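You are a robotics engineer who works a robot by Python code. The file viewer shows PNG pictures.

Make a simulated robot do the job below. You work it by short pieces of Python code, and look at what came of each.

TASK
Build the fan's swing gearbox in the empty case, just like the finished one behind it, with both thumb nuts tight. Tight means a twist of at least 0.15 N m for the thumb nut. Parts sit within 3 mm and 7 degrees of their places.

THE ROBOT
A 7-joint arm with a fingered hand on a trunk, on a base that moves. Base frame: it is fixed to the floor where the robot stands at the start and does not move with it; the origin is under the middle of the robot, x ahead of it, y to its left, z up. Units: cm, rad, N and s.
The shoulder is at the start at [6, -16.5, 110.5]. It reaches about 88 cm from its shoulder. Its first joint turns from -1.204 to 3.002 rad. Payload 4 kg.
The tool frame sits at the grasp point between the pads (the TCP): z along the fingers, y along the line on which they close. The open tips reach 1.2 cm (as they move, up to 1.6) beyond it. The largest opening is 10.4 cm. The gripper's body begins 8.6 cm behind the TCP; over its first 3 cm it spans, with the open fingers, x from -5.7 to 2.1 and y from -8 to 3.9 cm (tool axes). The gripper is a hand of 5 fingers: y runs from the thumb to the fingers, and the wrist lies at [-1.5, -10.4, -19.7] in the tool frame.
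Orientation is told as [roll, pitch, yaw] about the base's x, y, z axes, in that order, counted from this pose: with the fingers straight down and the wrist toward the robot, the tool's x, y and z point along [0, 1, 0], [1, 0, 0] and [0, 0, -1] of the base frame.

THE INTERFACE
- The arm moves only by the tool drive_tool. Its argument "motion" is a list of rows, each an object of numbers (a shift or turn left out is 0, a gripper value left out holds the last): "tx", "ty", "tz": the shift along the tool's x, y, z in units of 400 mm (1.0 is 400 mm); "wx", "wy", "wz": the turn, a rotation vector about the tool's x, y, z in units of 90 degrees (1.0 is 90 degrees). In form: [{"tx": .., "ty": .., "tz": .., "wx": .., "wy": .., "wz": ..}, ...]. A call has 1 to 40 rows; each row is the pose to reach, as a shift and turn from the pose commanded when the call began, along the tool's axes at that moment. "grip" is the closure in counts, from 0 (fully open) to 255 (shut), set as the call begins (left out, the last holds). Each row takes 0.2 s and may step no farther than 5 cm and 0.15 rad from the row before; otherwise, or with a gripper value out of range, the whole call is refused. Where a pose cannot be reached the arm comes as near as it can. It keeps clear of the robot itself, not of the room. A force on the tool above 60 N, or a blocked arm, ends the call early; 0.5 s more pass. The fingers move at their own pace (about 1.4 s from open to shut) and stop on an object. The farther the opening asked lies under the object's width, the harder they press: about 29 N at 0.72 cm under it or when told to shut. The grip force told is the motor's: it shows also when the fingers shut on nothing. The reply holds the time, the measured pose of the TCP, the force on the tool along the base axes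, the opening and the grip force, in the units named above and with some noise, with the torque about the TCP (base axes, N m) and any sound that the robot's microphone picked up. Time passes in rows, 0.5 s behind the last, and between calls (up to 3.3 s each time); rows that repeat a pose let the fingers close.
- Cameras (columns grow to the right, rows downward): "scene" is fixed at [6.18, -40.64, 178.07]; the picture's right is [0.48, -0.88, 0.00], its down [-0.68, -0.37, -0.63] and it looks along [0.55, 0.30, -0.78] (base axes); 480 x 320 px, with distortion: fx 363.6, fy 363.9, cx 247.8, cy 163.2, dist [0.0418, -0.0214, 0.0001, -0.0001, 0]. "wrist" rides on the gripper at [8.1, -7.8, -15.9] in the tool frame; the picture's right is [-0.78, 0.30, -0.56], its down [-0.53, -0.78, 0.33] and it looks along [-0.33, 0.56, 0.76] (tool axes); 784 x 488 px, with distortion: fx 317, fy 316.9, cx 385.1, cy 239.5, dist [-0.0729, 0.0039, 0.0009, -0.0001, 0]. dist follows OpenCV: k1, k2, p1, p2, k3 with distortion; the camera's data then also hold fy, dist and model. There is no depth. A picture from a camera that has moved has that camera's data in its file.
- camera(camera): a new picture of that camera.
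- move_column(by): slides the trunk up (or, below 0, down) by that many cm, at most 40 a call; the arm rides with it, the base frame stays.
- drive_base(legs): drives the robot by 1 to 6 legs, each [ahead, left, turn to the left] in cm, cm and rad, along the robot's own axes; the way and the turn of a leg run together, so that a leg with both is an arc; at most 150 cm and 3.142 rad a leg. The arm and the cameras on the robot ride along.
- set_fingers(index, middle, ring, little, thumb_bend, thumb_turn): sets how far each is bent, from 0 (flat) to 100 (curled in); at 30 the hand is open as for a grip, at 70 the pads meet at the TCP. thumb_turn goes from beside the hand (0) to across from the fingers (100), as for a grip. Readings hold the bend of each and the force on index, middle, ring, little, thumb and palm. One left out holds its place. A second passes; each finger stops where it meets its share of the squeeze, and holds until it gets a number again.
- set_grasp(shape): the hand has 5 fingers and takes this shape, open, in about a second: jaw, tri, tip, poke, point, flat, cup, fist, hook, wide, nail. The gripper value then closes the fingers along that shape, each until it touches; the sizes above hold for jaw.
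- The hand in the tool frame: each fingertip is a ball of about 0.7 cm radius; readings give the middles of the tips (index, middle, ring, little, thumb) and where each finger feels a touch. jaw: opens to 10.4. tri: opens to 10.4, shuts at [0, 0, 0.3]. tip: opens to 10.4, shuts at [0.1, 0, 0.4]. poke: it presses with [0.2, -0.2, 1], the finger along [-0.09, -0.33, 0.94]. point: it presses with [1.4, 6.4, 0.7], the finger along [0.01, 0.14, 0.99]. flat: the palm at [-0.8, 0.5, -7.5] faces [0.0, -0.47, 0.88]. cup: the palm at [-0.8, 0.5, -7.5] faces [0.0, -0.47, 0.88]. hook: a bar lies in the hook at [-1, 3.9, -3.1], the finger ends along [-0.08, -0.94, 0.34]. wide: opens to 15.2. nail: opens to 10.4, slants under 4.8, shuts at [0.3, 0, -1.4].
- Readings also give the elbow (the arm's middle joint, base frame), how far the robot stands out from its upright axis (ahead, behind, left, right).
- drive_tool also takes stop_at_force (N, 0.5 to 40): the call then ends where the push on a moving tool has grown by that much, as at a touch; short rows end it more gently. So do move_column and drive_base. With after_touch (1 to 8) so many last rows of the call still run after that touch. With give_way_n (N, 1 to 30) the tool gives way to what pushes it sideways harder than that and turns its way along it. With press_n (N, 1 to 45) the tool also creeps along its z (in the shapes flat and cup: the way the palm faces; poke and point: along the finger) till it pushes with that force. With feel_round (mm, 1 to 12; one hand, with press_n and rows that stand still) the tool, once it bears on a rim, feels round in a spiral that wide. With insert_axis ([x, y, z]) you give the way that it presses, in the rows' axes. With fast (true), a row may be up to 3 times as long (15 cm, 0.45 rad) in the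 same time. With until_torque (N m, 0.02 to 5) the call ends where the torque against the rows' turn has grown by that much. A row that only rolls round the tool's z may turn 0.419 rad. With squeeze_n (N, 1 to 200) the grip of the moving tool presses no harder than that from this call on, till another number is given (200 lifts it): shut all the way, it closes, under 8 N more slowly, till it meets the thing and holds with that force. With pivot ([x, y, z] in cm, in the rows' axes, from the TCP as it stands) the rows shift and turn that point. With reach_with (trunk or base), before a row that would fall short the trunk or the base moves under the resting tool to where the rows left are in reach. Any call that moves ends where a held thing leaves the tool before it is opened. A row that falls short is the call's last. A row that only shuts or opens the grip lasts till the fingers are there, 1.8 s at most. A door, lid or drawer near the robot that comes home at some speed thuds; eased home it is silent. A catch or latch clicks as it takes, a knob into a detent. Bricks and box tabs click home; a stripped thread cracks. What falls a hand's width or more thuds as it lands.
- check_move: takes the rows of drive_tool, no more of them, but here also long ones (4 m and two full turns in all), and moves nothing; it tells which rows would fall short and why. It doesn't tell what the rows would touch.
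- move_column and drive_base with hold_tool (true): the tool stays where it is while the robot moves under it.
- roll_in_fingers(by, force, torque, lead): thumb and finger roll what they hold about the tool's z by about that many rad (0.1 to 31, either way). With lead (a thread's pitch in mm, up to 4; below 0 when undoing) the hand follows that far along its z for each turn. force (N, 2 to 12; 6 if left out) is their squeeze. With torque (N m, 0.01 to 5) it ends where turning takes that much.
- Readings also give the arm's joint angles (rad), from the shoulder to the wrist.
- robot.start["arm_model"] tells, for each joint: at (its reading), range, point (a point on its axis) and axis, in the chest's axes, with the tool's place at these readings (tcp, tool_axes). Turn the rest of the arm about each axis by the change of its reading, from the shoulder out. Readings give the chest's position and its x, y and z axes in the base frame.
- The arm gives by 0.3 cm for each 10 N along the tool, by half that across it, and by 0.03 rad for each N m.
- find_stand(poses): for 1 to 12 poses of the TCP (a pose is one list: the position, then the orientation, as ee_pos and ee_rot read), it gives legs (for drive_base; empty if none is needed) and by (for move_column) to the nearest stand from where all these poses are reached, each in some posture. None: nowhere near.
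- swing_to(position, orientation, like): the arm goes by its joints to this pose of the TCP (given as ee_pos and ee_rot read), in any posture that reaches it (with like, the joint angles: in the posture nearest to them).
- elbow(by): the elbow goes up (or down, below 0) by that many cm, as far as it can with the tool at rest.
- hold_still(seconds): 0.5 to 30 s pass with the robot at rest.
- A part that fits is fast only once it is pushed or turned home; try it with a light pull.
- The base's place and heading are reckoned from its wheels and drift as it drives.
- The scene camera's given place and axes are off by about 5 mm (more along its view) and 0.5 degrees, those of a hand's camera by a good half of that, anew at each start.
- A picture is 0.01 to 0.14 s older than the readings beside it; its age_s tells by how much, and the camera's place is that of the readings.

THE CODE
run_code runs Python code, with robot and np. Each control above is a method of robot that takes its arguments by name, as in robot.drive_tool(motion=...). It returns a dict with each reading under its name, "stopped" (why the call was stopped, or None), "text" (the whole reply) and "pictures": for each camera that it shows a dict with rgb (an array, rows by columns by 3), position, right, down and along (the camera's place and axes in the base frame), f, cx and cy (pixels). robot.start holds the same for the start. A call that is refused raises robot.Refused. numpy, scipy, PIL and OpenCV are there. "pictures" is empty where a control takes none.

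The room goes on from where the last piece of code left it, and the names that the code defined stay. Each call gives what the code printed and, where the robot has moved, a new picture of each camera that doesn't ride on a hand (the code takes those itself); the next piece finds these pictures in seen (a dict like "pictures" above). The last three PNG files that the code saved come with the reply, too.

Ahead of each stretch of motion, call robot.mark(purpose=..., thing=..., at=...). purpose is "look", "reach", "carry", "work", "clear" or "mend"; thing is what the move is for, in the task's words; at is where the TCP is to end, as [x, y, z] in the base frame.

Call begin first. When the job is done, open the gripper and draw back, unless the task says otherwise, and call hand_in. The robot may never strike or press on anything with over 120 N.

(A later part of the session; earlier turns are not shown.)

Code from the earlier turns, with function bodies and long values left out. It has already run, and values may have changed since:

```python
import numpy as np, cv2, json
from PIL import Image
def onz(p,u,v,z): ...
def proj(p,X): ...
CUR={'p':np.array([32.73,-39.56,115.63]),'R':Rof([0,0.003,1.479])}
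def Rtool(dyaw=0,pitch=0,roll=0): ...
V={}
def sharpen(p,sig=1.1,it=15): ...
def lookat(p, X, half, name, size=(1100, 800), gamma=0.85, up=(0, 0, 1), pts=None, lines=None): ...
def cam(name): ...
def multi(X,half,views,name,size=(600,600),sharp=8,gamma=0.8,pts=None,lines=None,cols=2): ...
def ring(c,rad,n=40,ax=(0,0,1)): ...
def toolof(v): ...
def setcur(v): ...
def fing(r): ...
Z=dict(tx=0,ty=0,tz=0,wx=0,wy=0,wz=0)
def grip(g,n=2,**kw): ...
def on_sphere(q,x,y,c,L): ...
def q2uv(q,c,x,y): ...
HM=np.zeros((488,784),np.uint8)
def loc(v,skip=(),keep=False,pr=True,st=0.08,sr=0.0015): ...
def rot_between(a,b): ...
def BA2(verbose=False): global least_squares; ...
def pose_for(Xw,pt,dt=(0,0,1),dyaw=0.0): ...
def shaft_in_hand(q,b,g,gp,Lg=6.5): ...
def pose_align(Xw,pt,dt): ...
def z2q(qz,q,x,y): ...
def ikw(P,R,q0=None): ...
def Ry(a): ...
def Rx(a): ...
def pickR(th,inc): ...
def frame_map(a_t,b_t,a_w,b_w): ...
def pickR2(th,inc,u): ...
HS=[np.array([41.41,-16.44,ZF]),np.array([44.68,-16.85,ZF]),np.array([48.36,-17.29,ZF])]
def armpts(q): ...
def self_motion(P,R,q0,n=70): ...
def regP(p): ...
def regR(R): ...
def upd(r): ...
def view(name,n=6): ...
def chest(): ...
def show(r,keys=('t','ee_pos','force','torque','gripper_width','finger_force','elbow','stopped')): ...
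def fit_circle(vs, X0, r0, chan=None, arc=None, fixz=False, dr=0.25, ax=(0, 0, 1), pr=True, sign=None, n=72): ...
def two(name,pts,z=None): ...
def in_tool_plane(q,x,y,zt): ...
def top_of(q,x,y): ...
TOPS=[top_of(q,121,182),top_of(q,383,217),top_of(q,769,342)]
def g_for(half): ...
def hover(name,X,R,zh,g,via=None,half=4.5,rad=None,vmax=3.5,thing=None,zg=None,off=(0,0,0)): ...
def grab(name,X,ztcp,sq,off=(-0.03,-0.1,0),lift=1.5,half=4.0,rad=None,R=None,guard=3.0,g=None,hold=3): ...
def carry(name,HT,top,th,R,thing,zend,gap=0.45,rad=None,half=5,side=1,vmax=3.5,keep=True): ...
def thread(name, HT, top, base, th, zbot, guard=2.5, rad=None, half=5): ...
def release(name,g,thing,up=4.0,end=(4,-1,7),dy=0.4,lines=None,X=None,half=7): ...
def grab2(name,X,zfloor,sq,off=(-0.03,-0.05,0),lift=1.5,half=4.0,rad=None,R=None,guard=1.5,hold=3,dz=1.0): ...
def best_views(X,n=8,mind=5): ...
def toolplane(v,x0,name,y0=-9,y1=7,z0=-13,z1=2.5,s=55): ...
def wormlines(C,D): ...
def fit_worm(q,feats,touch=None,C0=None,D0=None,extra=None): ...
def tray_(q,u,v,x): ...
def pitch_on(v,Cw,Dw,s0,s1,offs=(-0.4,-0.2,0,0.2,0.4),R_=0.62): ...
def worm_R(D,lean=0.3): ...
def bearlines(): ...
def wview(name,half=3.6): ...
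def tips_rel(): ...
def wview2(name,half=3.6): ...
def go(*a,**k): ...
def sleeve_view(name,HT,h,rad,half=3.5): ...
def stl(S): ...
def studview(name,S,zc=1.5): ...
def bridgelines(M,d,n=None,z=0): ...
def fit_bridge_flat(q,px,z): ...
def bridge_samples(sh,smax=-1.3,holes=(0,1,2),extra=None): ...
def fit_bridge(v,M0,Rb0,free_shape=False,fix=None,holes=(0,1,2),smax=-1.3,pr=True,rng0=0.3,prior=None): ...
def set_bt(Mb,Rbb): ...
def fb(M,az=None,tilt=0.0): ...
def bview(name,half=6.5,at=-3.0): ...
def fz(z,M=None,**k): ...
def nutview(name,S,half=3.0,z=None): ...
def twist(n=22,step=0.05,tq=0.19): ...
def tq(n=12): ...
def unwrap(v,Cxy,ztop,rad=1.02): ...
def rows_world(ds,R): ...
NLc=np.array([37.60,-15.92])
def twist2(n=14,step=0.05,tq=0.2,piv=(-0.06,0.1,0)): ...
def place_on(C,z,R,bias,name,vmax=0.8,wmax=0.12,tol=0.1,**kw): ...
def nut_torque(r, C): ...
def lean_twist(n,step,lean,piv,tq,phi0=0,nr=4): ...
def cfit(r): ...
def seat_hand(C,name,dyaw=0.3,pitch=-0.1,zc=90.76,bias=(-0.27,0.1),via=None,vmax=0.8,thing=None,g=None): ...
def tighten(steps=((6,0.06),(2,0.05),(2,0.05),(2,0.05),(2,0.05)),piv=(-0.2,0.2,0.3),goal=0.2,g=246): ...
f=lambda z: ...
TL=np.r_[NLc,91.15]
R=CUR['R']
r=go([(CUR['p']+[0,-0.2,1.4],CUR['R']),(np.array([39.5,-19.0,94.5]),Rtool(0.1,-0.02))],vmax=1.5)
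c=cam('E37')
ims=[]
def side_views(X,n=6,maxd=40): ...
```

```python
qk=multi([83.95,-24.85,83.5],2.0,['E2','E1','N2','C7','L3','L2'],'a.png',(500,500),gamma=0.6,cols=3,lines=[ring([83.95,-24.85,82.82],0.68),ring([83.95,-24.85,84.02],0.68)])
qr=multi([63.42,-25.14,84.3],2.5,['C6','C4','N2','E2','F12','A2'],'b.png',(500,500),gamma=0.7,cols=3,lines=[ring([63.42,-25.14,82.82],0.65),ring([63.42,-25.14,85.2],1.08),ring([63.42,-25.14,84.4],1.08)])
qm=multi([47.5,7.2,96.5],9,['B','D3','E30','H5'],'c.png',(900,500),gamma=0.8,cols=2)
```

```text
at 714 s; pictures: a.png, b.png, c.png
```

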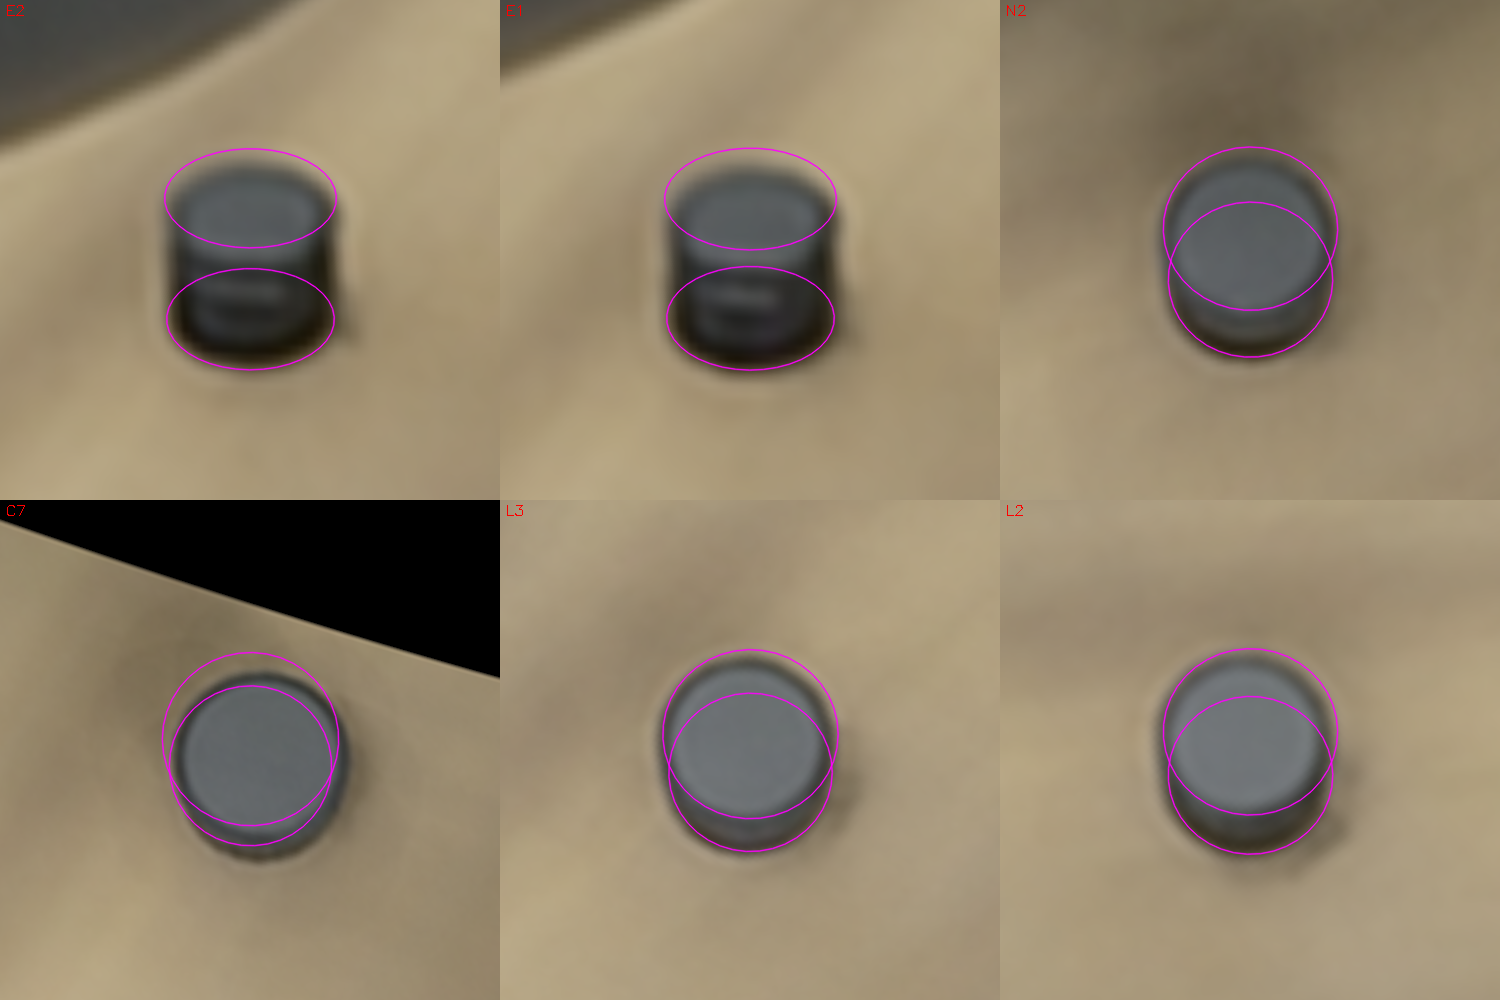

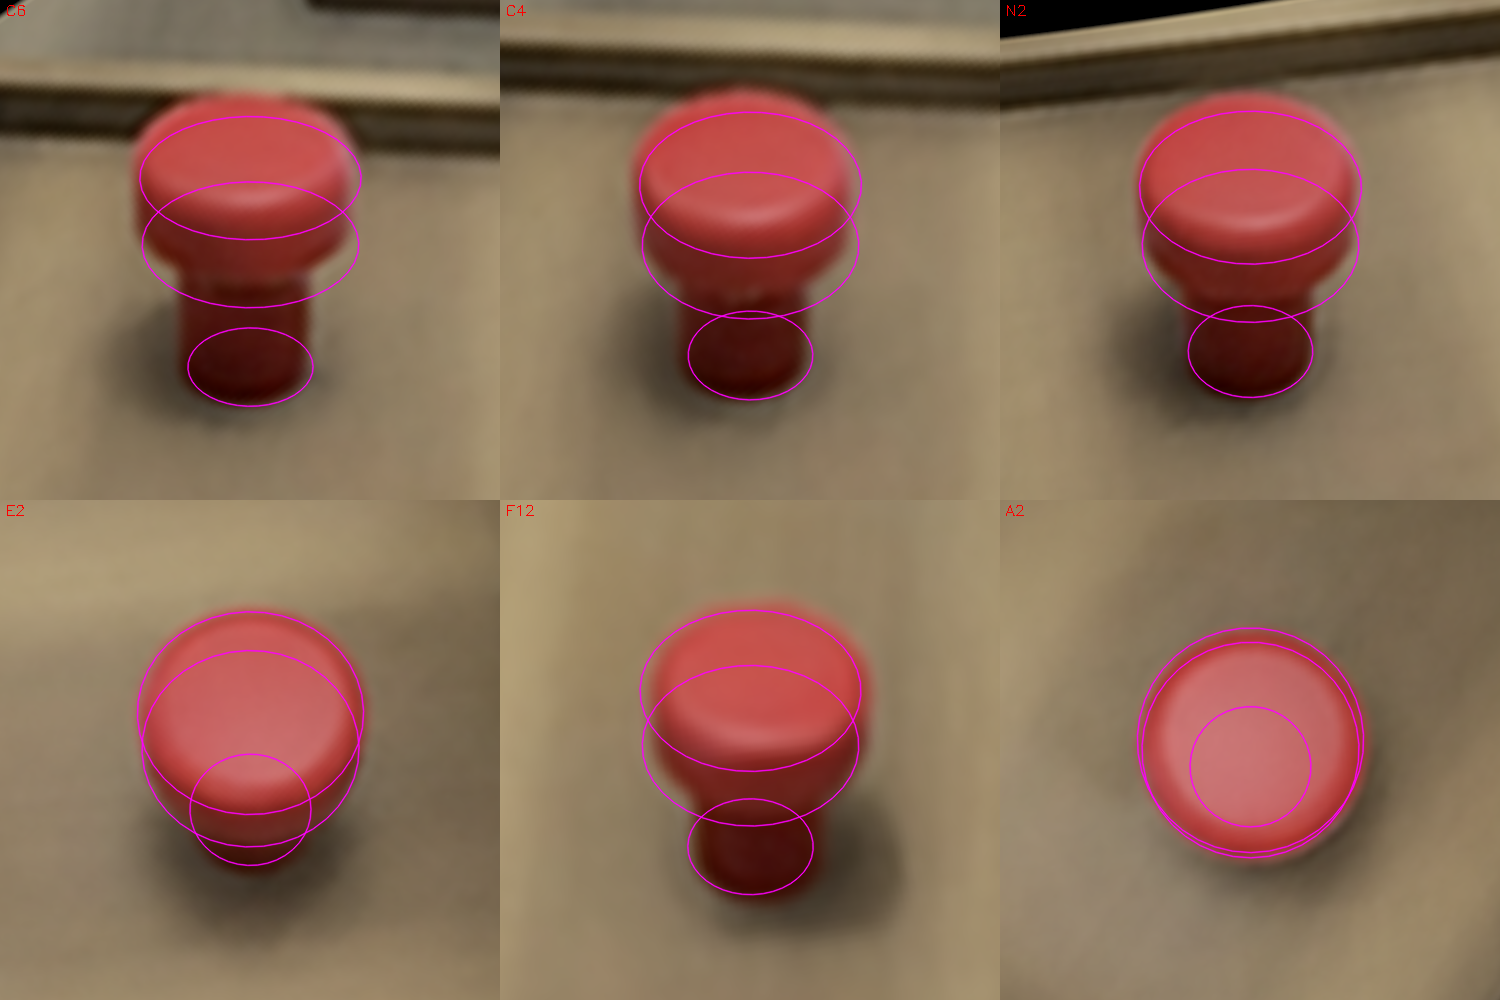

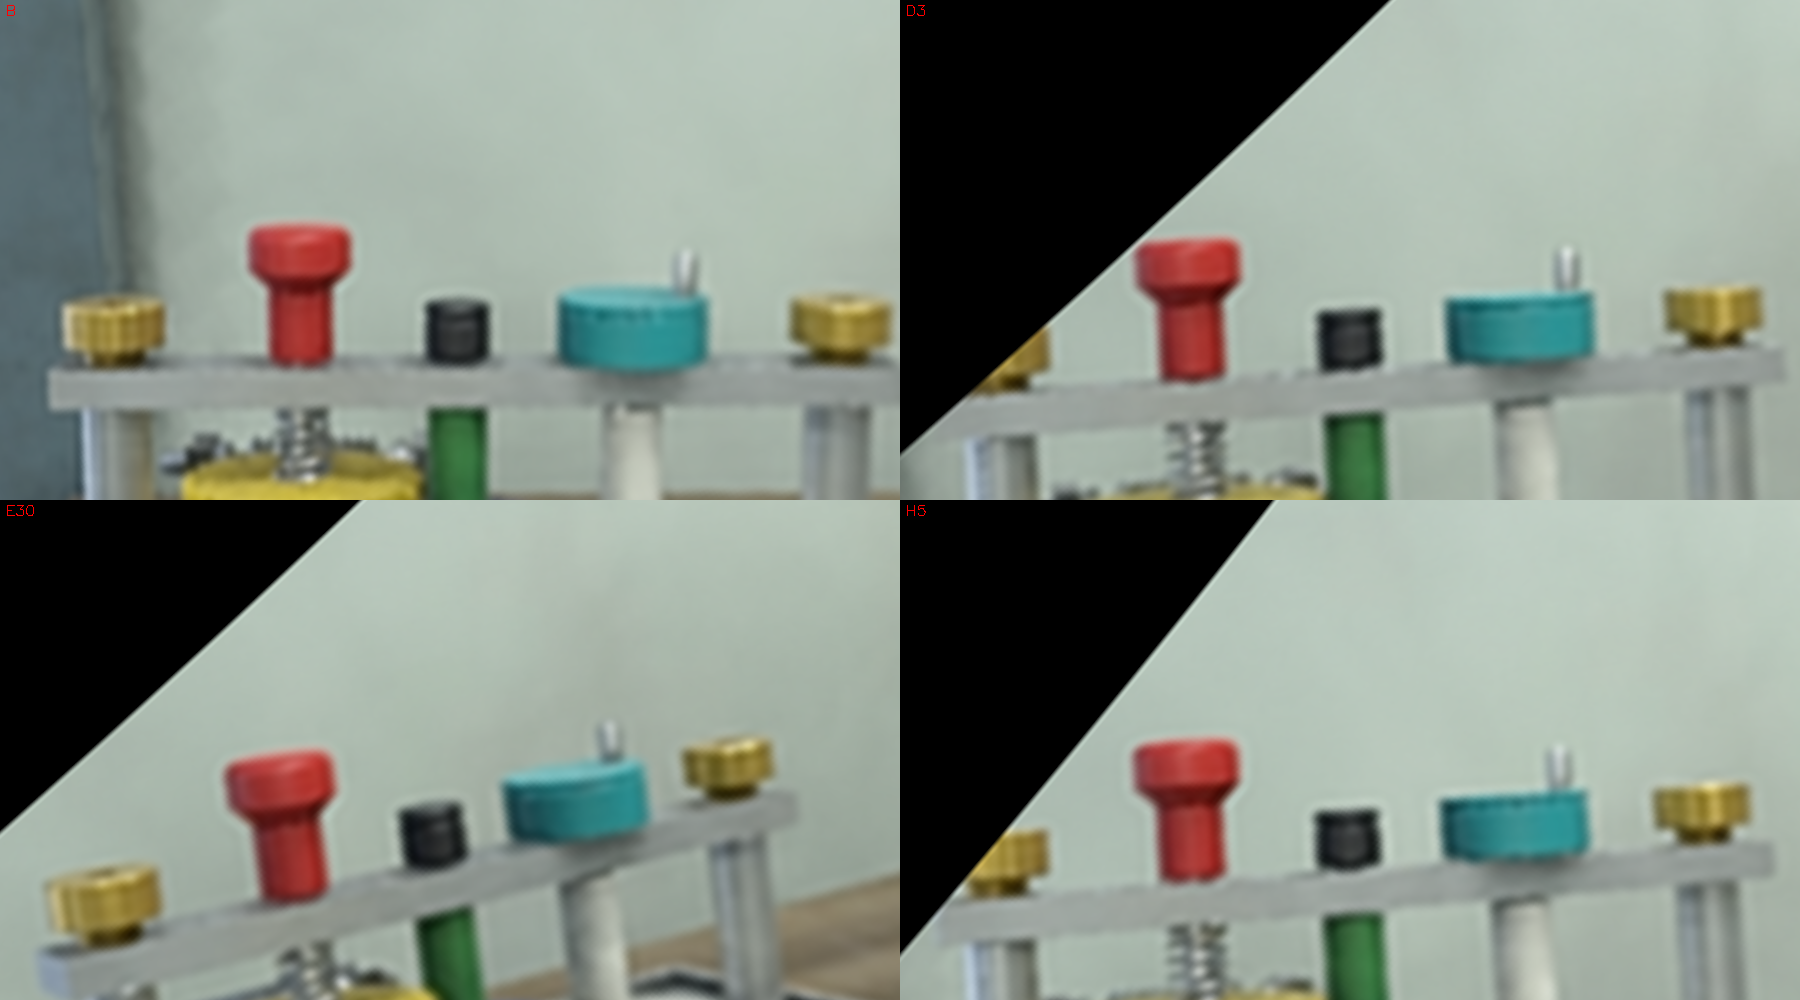

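```python
capX=np.array([83.93,-24.87,83.92]); R=Rtool(0.0,-0.025)
q=hover('G10',capX,R,86.0,g_for(2.0),via=[(np.array([55.0,-22.5,95.0]),R)],half=3.0,rad=0.67,thing='the black cap',zg=84.05,off=(0.02,0.15,0))
```

```text
{'t': 717.2, 'ee_pos': [83.99, -25.31, 85.82], 'force': [-0.8, 0.1, -0.3], 'torque': [0.02, 0.0, -0.01], 'gripper_width': 2.55, 'finger_force': 0.2, 'elbow': [92.38, -62.49, 122.13], 'stopped': None}
  err [ 0.05 -0.29 -0.18] [0.001 0.005 0.001] q [1.093, 1.574, -1.674, 1.972, 0.703, -0.501, 0.93]
  tips [0.91, 1.99, 0.48] [0.08, -2.04, 0.27] mid [-0.94, 2.04, 0.4] ff [0.0, 0.0, 0.0, 0.0, 0.0, 0.0] bend [60.0, 60.0, 95.0, 96.0, 60.0, 100.0]
 loc G10 [ 83.94 -25.32  85.87] vs reading [-0.05 -0.01  0.05] [ 0.006  -0.028   1.4812] {'s2b': 0.2, 's3b': 0.2}
at 717 s; pictures: scene, a.png
```

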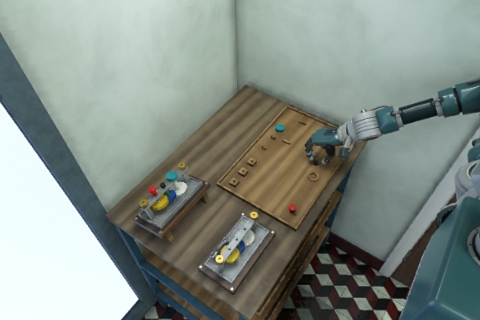

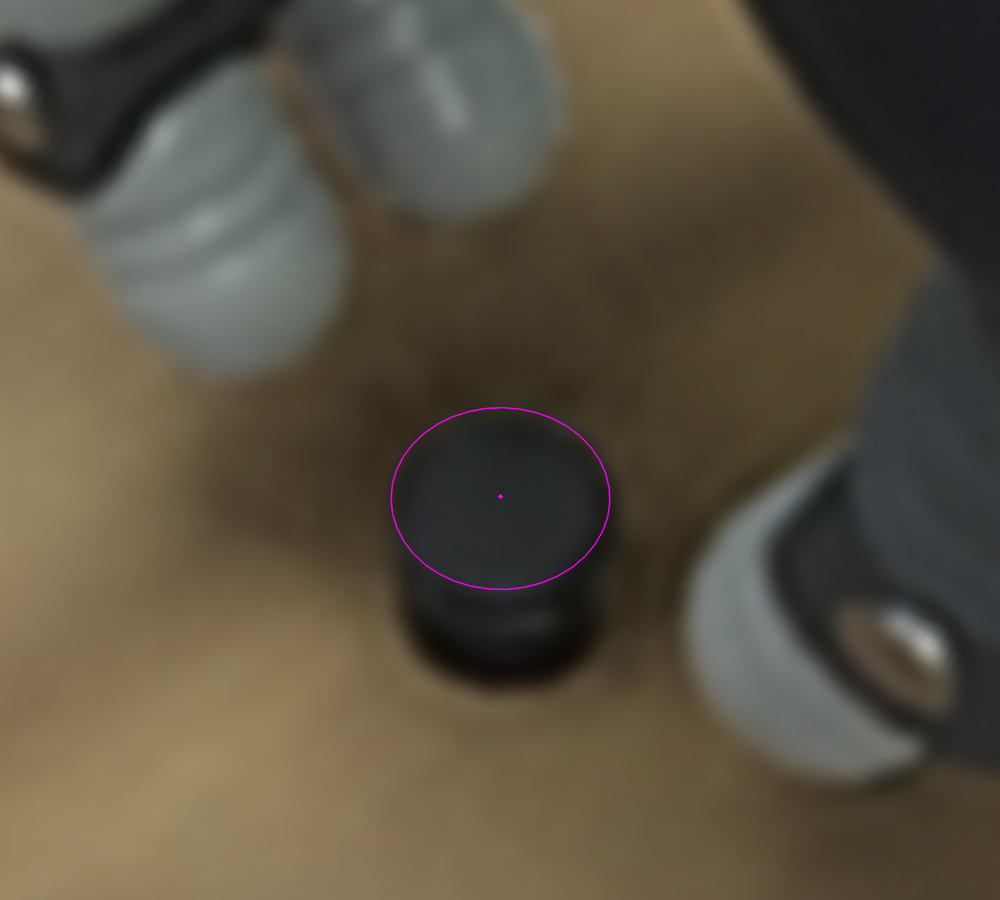

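```python
capX=onz(q,503,499,83.92); print(capX)
R=CUR['R']; G=np.r_[capX[:2],84.06]-R@np.array([0.02,0.15,0])
r=go([(G+[0,0,1.1],R),(G+[0,0,0.5],R),(G,R)],vmax=0.5,stop_at_force=3.0); fing(r); print(r.get('touch'))
p=view('G11',8); loc('G11'); c=cam('G11')
q=lookat(sharpen(c,1,6),capX,2.5,'a.png',(900,900),0.55,pts=[capX],lines=[ring(capX,0.67),ring(capX-[0,0,1.1],0.67)])
print('cap in tool',np.round(CUR['R'].T@(capX-CUR['p']),2))
```

```text
[ 83.92832064 -24.89657892  83.92      ]
{'t': 718.7, 'ee_pos': [84.05, -24.85, 84.19], 'force': [0.3, -0.3, 2.4], 'torque': [-0.05, 0.01, 0.04], 'gripper_width': 2.56, 'finger_force': 0.1, 'elbow': [92.26, -61.32, 121.39], 'stopped': None}
  err [0.12 0.2  0.13] [-0.002 -0.002 -0.   ] q [1.065, 1.536, -1.686, 1.932, 0.634, -0.475, 0.995]
  tips [0.91, 1.99, 0.48] [0.08, -2.04, 0.27] mid [-0.94, 2.04, 0.4] ff [0.1, 0.0, 0.1, 0.1, 2.6, 0.1] bend [60.0, 60.0, 95.0, 96.0, 60.0, 100.0]
[None, None, None, None, [0.41, -2.43, 1.29]]
 loc G11 [ 83.98 -24.92  84.12] vs reading [-0.07 -0.07 -0.07] [ 0.0041 -0.0274  1.4815] {'s3b': 0.0}
cap in tool [0.06 0.01 0.21]
at 719 s; pictures: scene, a.png
```

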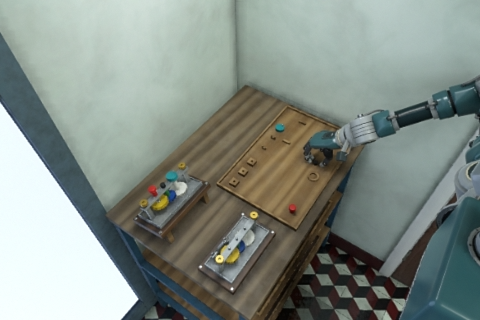

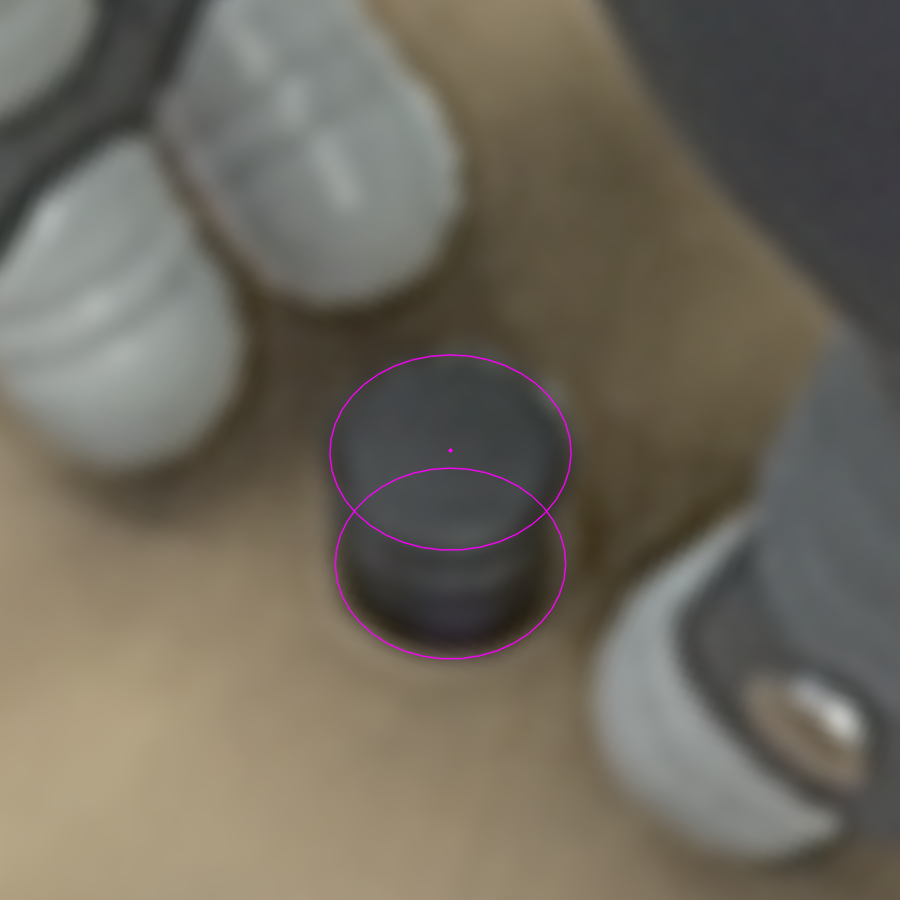

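```python
r=robot.drive_tool(motion=[Z]*4,grip=255,squeeze_n=4.5); upd(r); show(r); fing(r); print(r.get('touch'))
z0=CUR['p'][2]
r=go([(CUR['p']+[0,0,1.5],CUR['R'])],vmax=0.8,quiet=True); fing(r); print(r.get('touch'),r['stopped'])
p=view('G12',12); loc('G12'); c=cam('G12')
HT=np.array([0.02,0.15,0.2]); Hw=CUR['p']+CUR['R']@HT
q=lookat(sharpen(c,1,6),Hw,2.5,'a.png',(900,900),0.55,pts=[Hw],lines=[ring(Hw,0.67),ring(Hw-[0,0,1.1],0.67)])
```

```text
{'t': 720.7, 'ee_pos': [84.11, -24.84, 84.07], 'force': [0.2, 0.4, 2.6], 'torque': [0.01, 0.02, -0.02], 'gripper_width': 0.19, 'finger_force': 4.8, 'elbow': [92.26, -61.32, 121.39], 'stopped': None}
  tips [0.84, 0.87, 0.38] [-0.01, -1.2, 0.46] mid [-0.8, 0.88, 0.41] ff [3.1, 4.2, 0.0, 0.0, 8.0, 0.1] bend [68.0, 68.0, 100.0, 100.0, 69.0, 100.0]
[[0.46, 0.5, 0.35], [-0.43, 0.47, 0.42], None, None, [-0.01, -0.79, 0.62]]
  tips [0.84, 0.87, 0.38] [-0.01, -1.2, 0.46] mid [-0.72, 0.87, 0.51] ff [3.0, 4.2, 0.1, 0.0, 6.2, 0.0] bend [68.0, 68.0, 100.0, 100.0, 69.0, 100.0]
[[0.44, 0.49, 0.42], [-0.44, 0.46, 0.43], None, None, [0.04, -0.63, 0.44]] None
 loc G12 [ 83.95 -24.99  85.67] vs reading [-0.06 -0.04  0.19] [ 0.0039 -0.0267  1.4815] {'s2b': 0.1, 's3b': 0.2}
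at 722 s; pictures: scene, a.png
```

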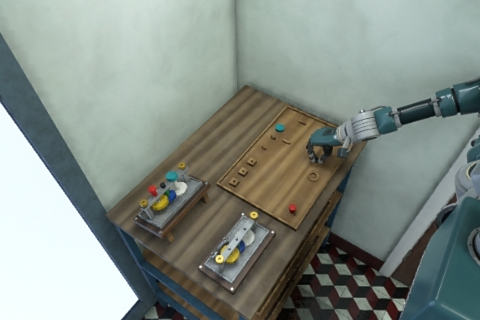

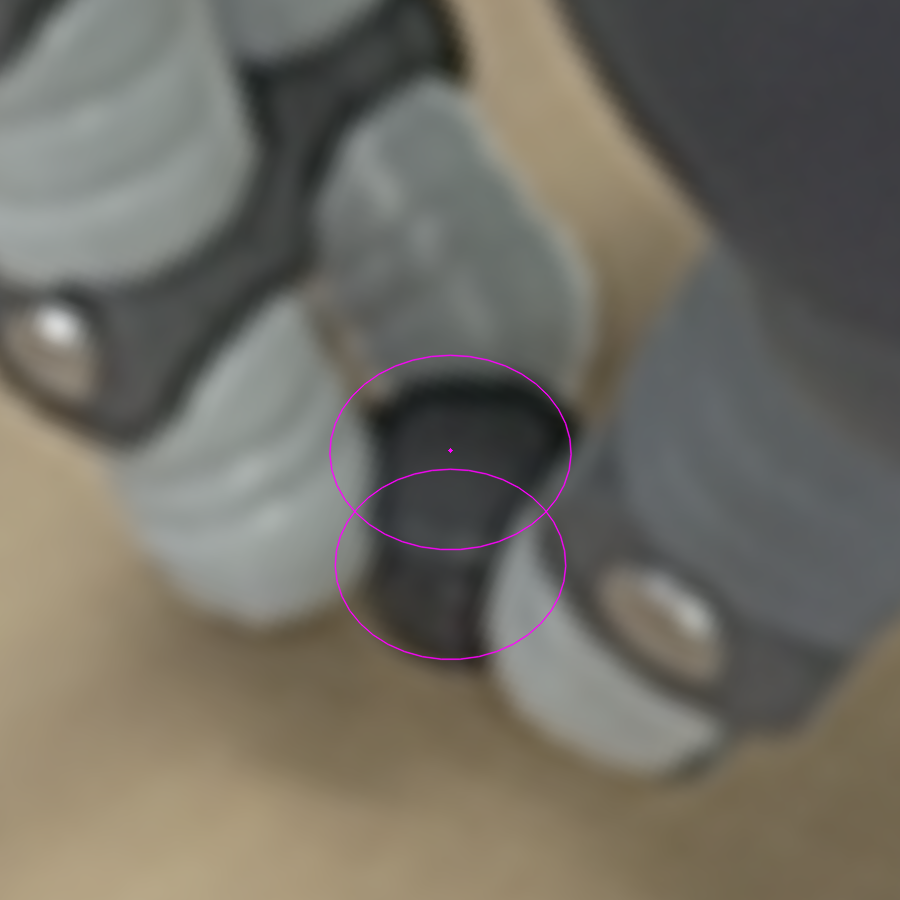

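```python
HT=np.array([0.015,0.02,0.2])
for i in range(3):
    X=np.r_[HS[i][:2],90.6]; print(i,best_views(X,14))
vs=['F9','F11','F12','F7','E15','E19']
X=np.r_[HS[1][:2]+[0.03,0.05],90.4]
qs=multi(X,1.5,vs,'a.png',(500,500),gamma=0.8,cols=3,pts=[np.r_[X[:2],90.85]],lines=[ring(np.r_[X[:2],89.93],0.3),ring(np.r_[X[:2],90.6],0.25)])
```

```text
0 [(15.8, 'D4'), (16.2, 'H8'), (16.5, 'K3'), (16.6, 'H5'), (16.7, 'D3'), (16.7, 'H7'), (16.8, 'H3'), (16.8, 'H4'), (16.8, 'K2'), (17.0, 'H6'), (17.1, 'H2'), (17.1, 'H2b'), (17.2, 'D2'), (17.2, 'K1')]
1 [(17.5, 'Z4'), (17.8, 'F12'), (17.8, 'K1'), (18.5, 'F8'), (18.6, 'L6'), (18.7, 'F7'), (18.9, 'F11'), (19.2, 'F13'), (19.3, 'F10'), (19.3, 'F9'), (19.4, 'F6'), (19.7, 'F4'), (19.7, 'F5'), (19.8, 'A7')]
2 [(18.2, 'F12'), (18.5, 'F10'), (18.5, 'F8'), (18.5, 'F9'), (18.6, 'F11'), (18.7, 'F7'), (18.8, 'R2'), (19.4, 'F6'), (19.5, 'P2'), (19.7, 'F13'), (19.7, 'F4'), (19.7, 'F5'), (19.7, 'X4'), (20.5, 'A2')]
at 722 s; pictures: a.png
```

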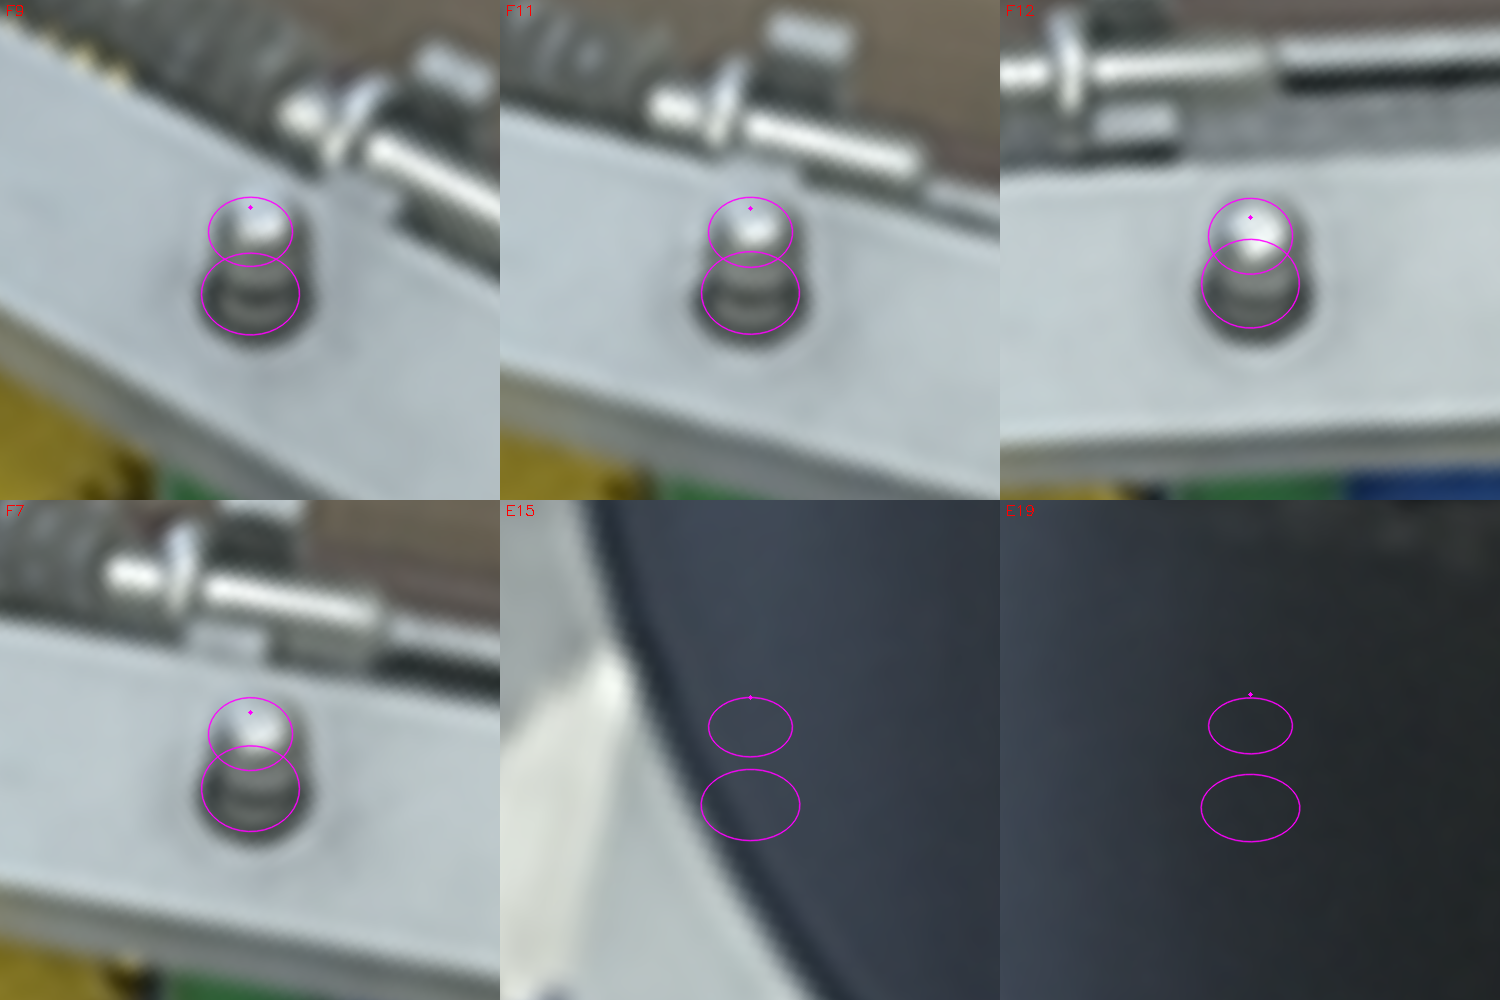

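```python
TP=[np.r_[np.array(t)[:2],90.85] for t in TOPS]; CUR['thing']='the black cap'
q=carry('G13',HT,TP[1],1.1,Rtool(0.05,-0.025),'the black cap',91.3,gap=0.3,rad=0.65)
def capview(name,S,th,rad,half=2.5,new=True,gamma=0.6):
    if new: p=view(name,12); loc(name)
    Hw=CUR['p']+CUR['R']@HT; print('top',np.round(Hw,2),'off',np.round(Hw[:2]-S[:2],2)); z=Hw[2]
    q=lookat(sharpen(cam(name),1,6),np.r_[S[:2],z-th],half,None,(800,900),gamma,pts=[np.r_[S[:2],z],np.r_[S[:2],90.85]],lines=[ring([S[0],S[1],z],rad),ring([S[0],S[1],z-th],rad),ring([S[0],S[1],89.93],0.33)])
    Image.fromarray(np.hstack([q['rgb'],q['drawn']])).save('a.png'); return q
q=capview('G13',TP[1],1.1,0.65,new=False)
```

```text
{'t': 725.0, 'ee_pos': [45.02, -16.46, 92.42], 'force': [-0.4, -0.3, 0.0], 'torque': [-0.02, 0.01, 0.0], 'gripper_width': 0.27, 'finger_force': 4.7, 'elbow': [76.73, -33.46, 114.72], 'stopped': None}
  err [ 0.25  0.39 -0.13] [-0.004  0.001 -0.005] q [1.299, 0.55, -1.635, 2.068, 0.597, -1.47, 1.546]
  tips [0.84, 0.87, 0.38] [0.01, -1.2, 0.28] mid [-0.97, 0.92, 0.39] ff [3.1, 4.3, 0.1, 0.0, 5.7, 0.0] bend [68.0, 69.0, 100.0, 100.0, 68.0, 100.0]
[[0.5, 0.51, 0.38], [-0.51, 0.48, 0.48], None, None, [-0.15, -0.59, 0.4]]
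 loc G13 [ 44.85 -16.58  92.41] vs reading [-0.17 -0.12 -0.01] [-0.0004 -0.0215  1.5264] {'cFL': 0.0, 'cFR': 0.1, 'mFL': 0.1}
hole top [ 44.84 -16.55  92.21] target [ 44.75 -16.83  90.85]
top [ 44.84 -16.55  92.21] off [0.08 0.28]
at 725 s; pictures: scene, a.png
```

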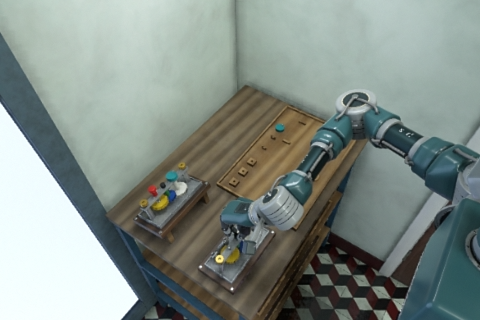

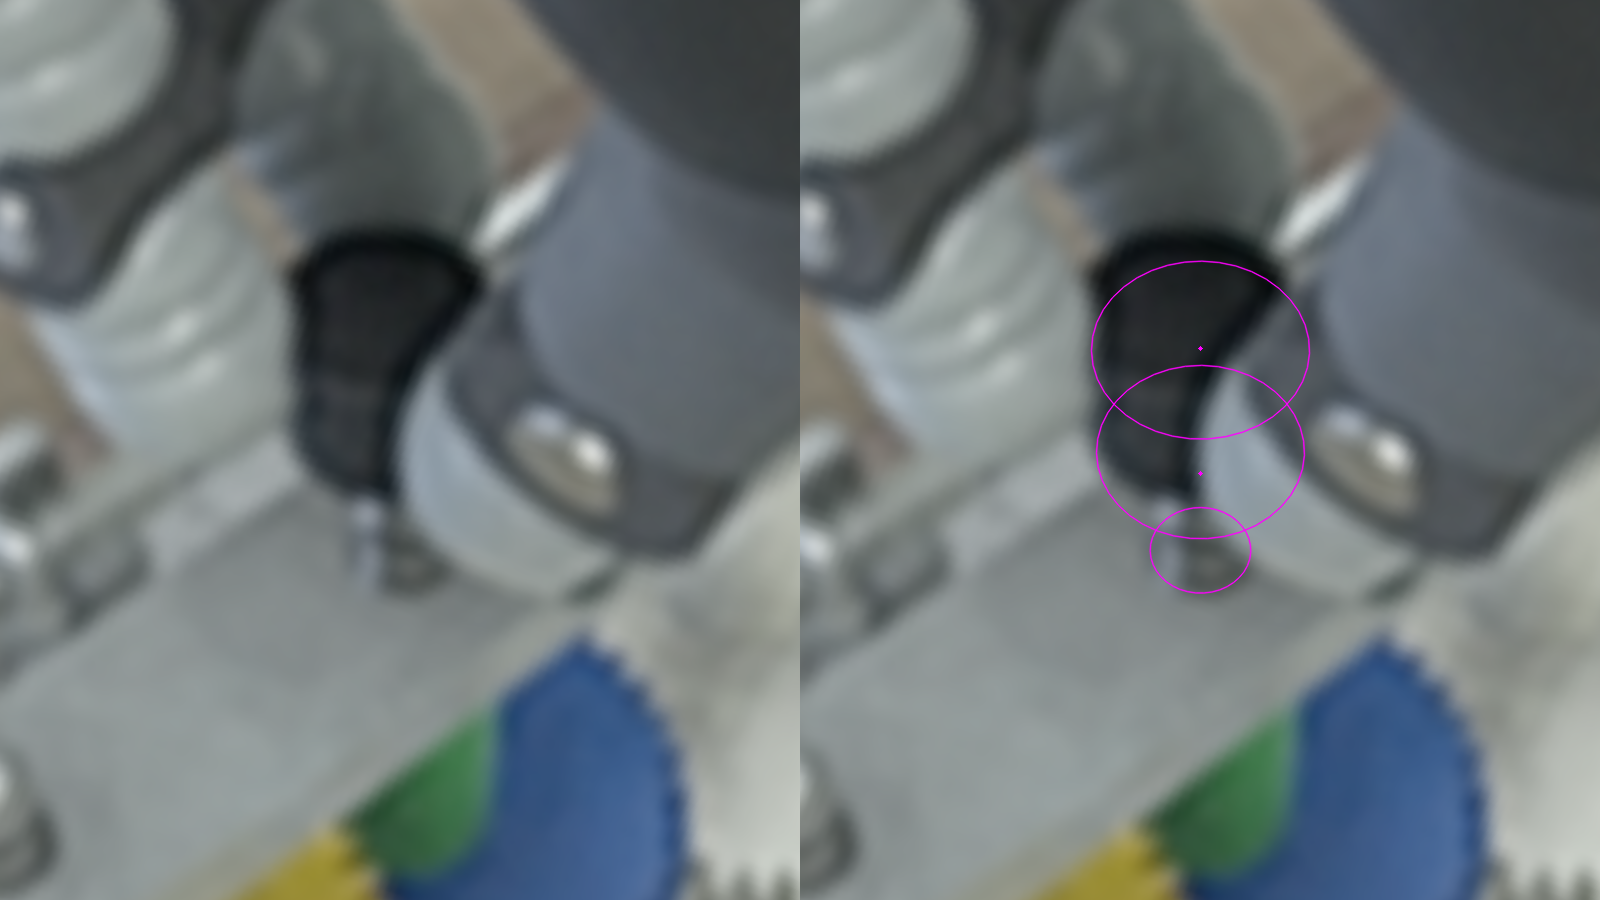

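```python
S=TP[1]; R=CUR['R']; robot.mark(purpose='work',thing=CUR['thing'],at=np.round(np.r_[S[:2],91.1]-R@HT,1).tolist())
f=lambda z:(np.r_[S[:2],z]-R@HT,R)
r=go([f(92.15),f(92.0)],vmax=0.25,ease=False,stop_at_force=2.5); fing(r); print(r.get('touch'))
q=capview('G14',S,1.1,0.65)
```

```text
{'t': 726.5, 'ee_pos': [44.87, -16.75, 92.05], 'force': [0.0, 1.0, -0.6], 'torque': [0.0, -0.01, -0.02], 'gripper_width': 0.27, 'finger_force': 4.1, 'elbow': [77.19, -33.73, 114.75], 'stopped': None}
  err [ 0.1   0.1  -0.15] [-0.     0.001 -0.001] q [1.293, 0.552, -1.637, 2.073, 0.59, -1.471, 1.552]
  tips [0.84, 0.87, 0.38] [0.01, -1.2, 0.28] mid [-0.97, 0.92, 0.39] ff [3.1, 4.2, 0.0, 0.0, 5.8, 0.1] bend [68.0, 69.0, 100.0, 100.0, 68.0, 100.0]
[[0.45, 0.58, 0.45], [-0.45, 0.52, 0.45], None, None, [0.03, -0.61, 0.38]]
 loc G14 [ 44.86 -16.81  92.16] vs reading [-0.01 -0.06  0.11] [-0.     -0.02    1.5256] {'cFL': 0.1, 'cFR': 0.1, 'mFL': 0.1}
top [ 44.84 -16.78  91.96] off [0.09 0.05]
at 727 s; pictures: scene, a.png
```

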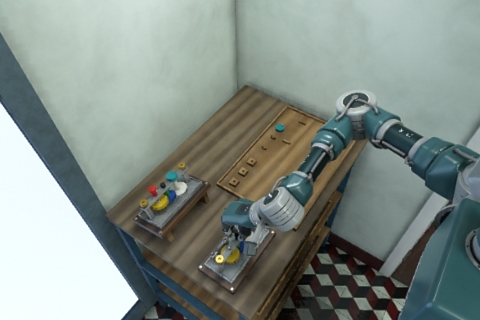

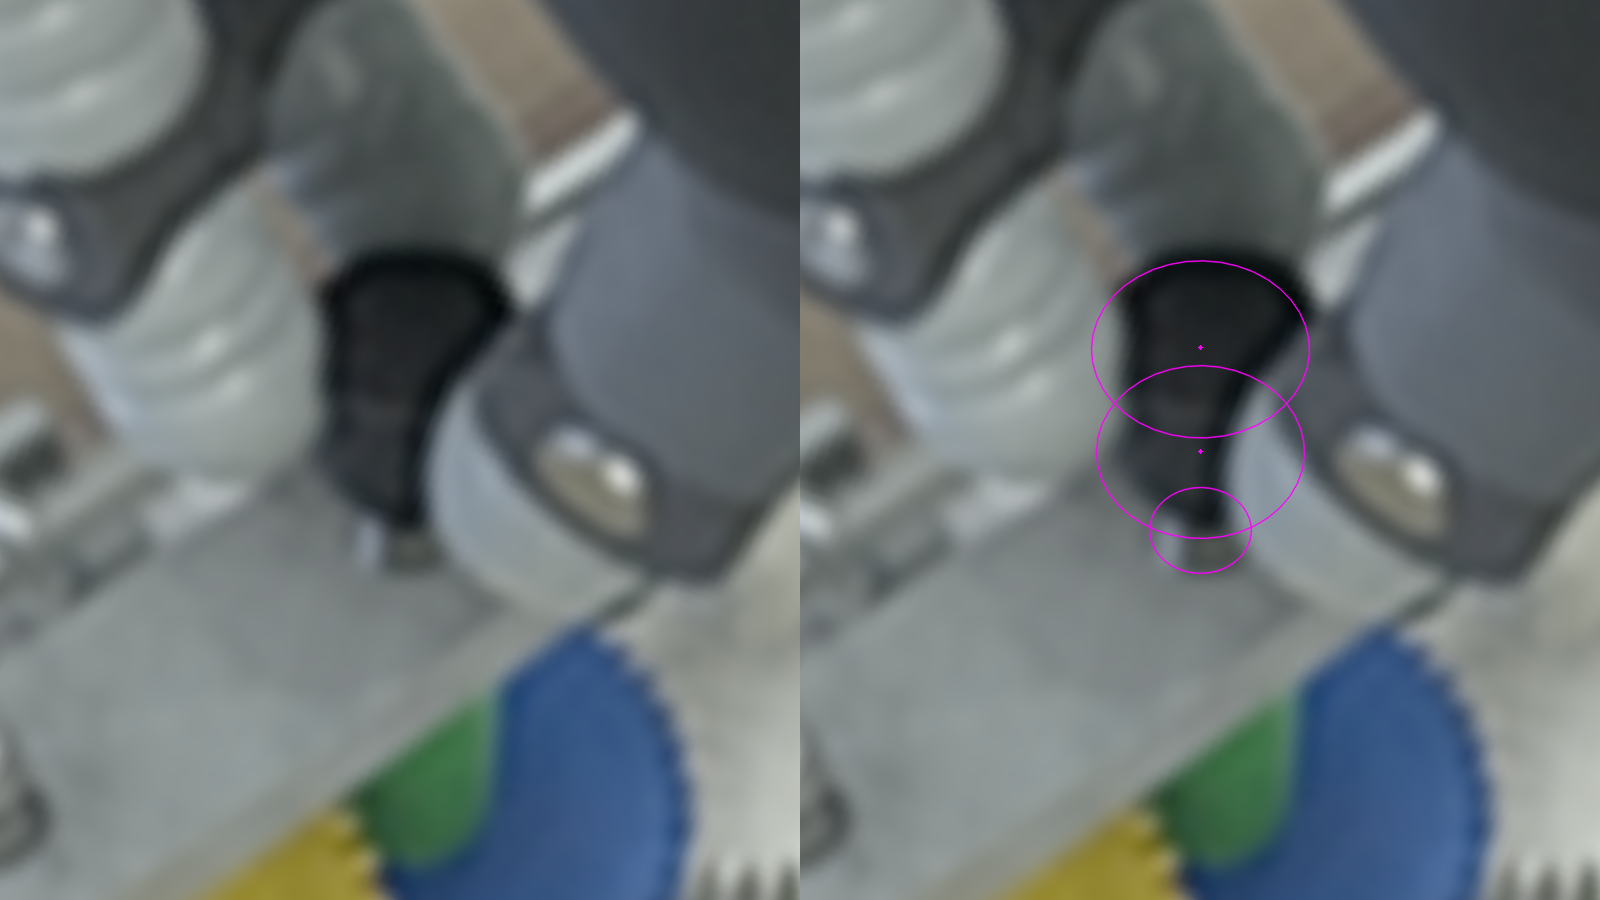

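```python
HT=np.array([-0.01,-0.01,0.2])
r=go([f(91.9),f(91.1)],vmax=0.16,ease=False,stop_at_force=3.0); fing(r); print(r.get('touch'))
q=capview('G15',S,1.1,0.65)
```

```text
{'t': 728.0, 'ee_pos': [44.77, -16.85, 91.42], 'force': [0.1, 0.2, 0.5], 'torque': [-0.02, -0.03, -0.02], 'gripper_width': 0.27, 'finger_force': 4.9, 'elbow': [76.79, -33.78, 113.91], 'stopped': None}
  err [ 0.03 -0.03  0.12] [-0.     0.001 -0.001] q [1.278, 0.546, -1.646, 2.063, 0.569, -1.463, 1.555]
  tips [0.84, 0.87, 0.38] [0.01, -1.2, 0.28] mid [-0.97, 0.92, 0.39] ff [3.1, 4.4, 0.0, 0.0, 5.8, 0.0] bend [68.0, 69.0, 100.0, 100.0, 68.0, 100.0]
[[0.54, 0.46, 0.41], [-0.56, 0.58, 0.43], None, None, [0.0, -0.57, 0.42]]
 loc G15 [ 44.75 -16.8   91.34] vs reading [-0.02  0.05 -0.08] [-0.0001 -0.0214  1.5272] {'cFL': 0.1, 'cFR': 0.0, 'mFL': 0.1}
top [ 44.76 -16.81  91.14] off [0.01 0.02]
at 728 s; pictures: scene, a.png
```

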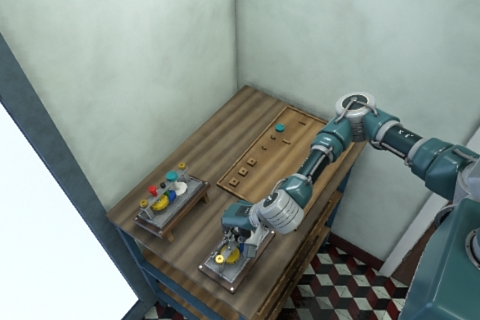

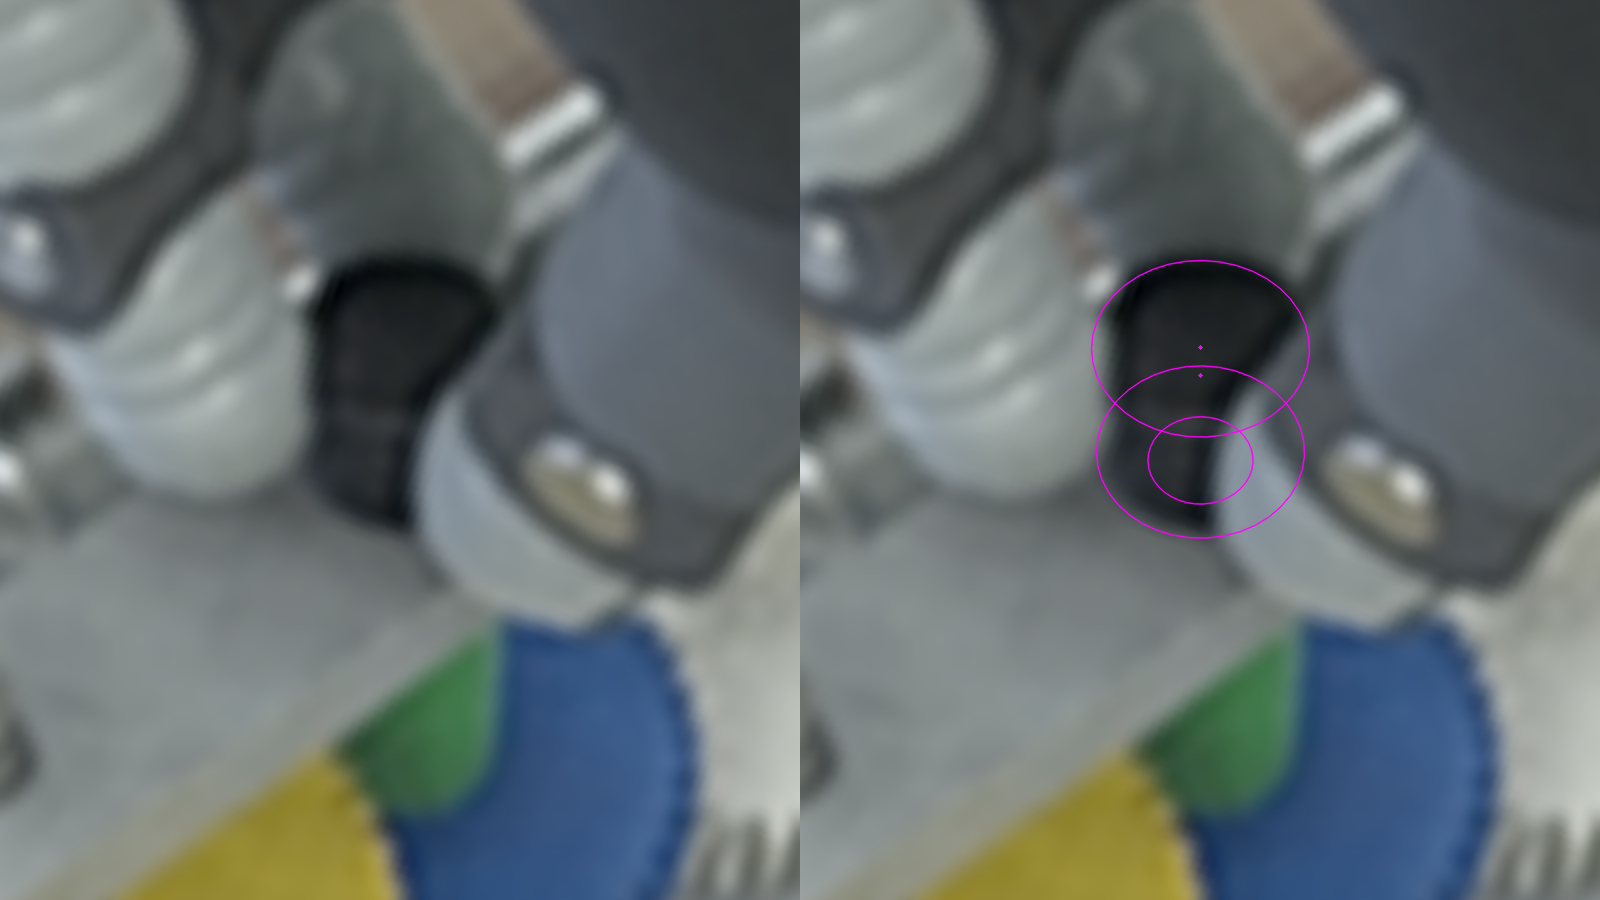

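```python
r=go([f(90.85)],vmax=0.08,ease=False,stop_at_force=4.0,squeeze_n=7); fing(r); print(r.get('touch')); print(r['text'][-200:])
q=capview('G16',S,1.1,0.65)
```

```text
{'t': 729.0, 'ee_pos': [44.84, -16.75, 91.27], 'force': [0.0, -0.2, 3.3], 'torque': [-0.01, 0.0, 0.01], 'gripper_width': 0.26, 'finger_force': 7.5, 'elbow': [76.59, -33.65, 114.1], 'stopped': None}
  !! heard: snap
  err [0.1  0.07 0.22] [ 0.001 -0.002 -0.002] q [1.274, 0.546, -1.646, 2.059, 0.565, -1.459, 1.555]
  tips [0.77, 0.73, 0.43] [-0.13, -1.18, 0.49] mid [-0.87, 0.84, 0.4] ff [4.9, 5.9, 0.1, 0.0, 8.5, 0.0] bend [70.0, 69.0, 100.0, 100.0, 69.0, 100.0]
[[0.49, 0.48, 0.31], [-0.61, 0.49, 0.26], None, None, [-0.12, -0.59, 0.32]]
 1.477]
stands out: [53.7, 24.0, 24.0, 39.0]
chest position: [41.68, -65.17, 122.94]
chest axes: [[0.0934, 0.9956, -0.0021], [-0.9956, 0.0934, 0.0018], [0.002, 0.002, 1.0]]
heard: snap
stops so far: 1
 loc G16 [ 44.72 -16.8   91.2 ] vs reading [-0.12 -0.05 -0.07] [-0.0012 -0.0222  1.5261] {'cFL': 0.0, 'cFR': 0.0, 'mFL': 0.0}
top [ 44.73 -16.81  91.  ] off [-0.03  0.02]
at 729 s; pictures: scene, a.png
```

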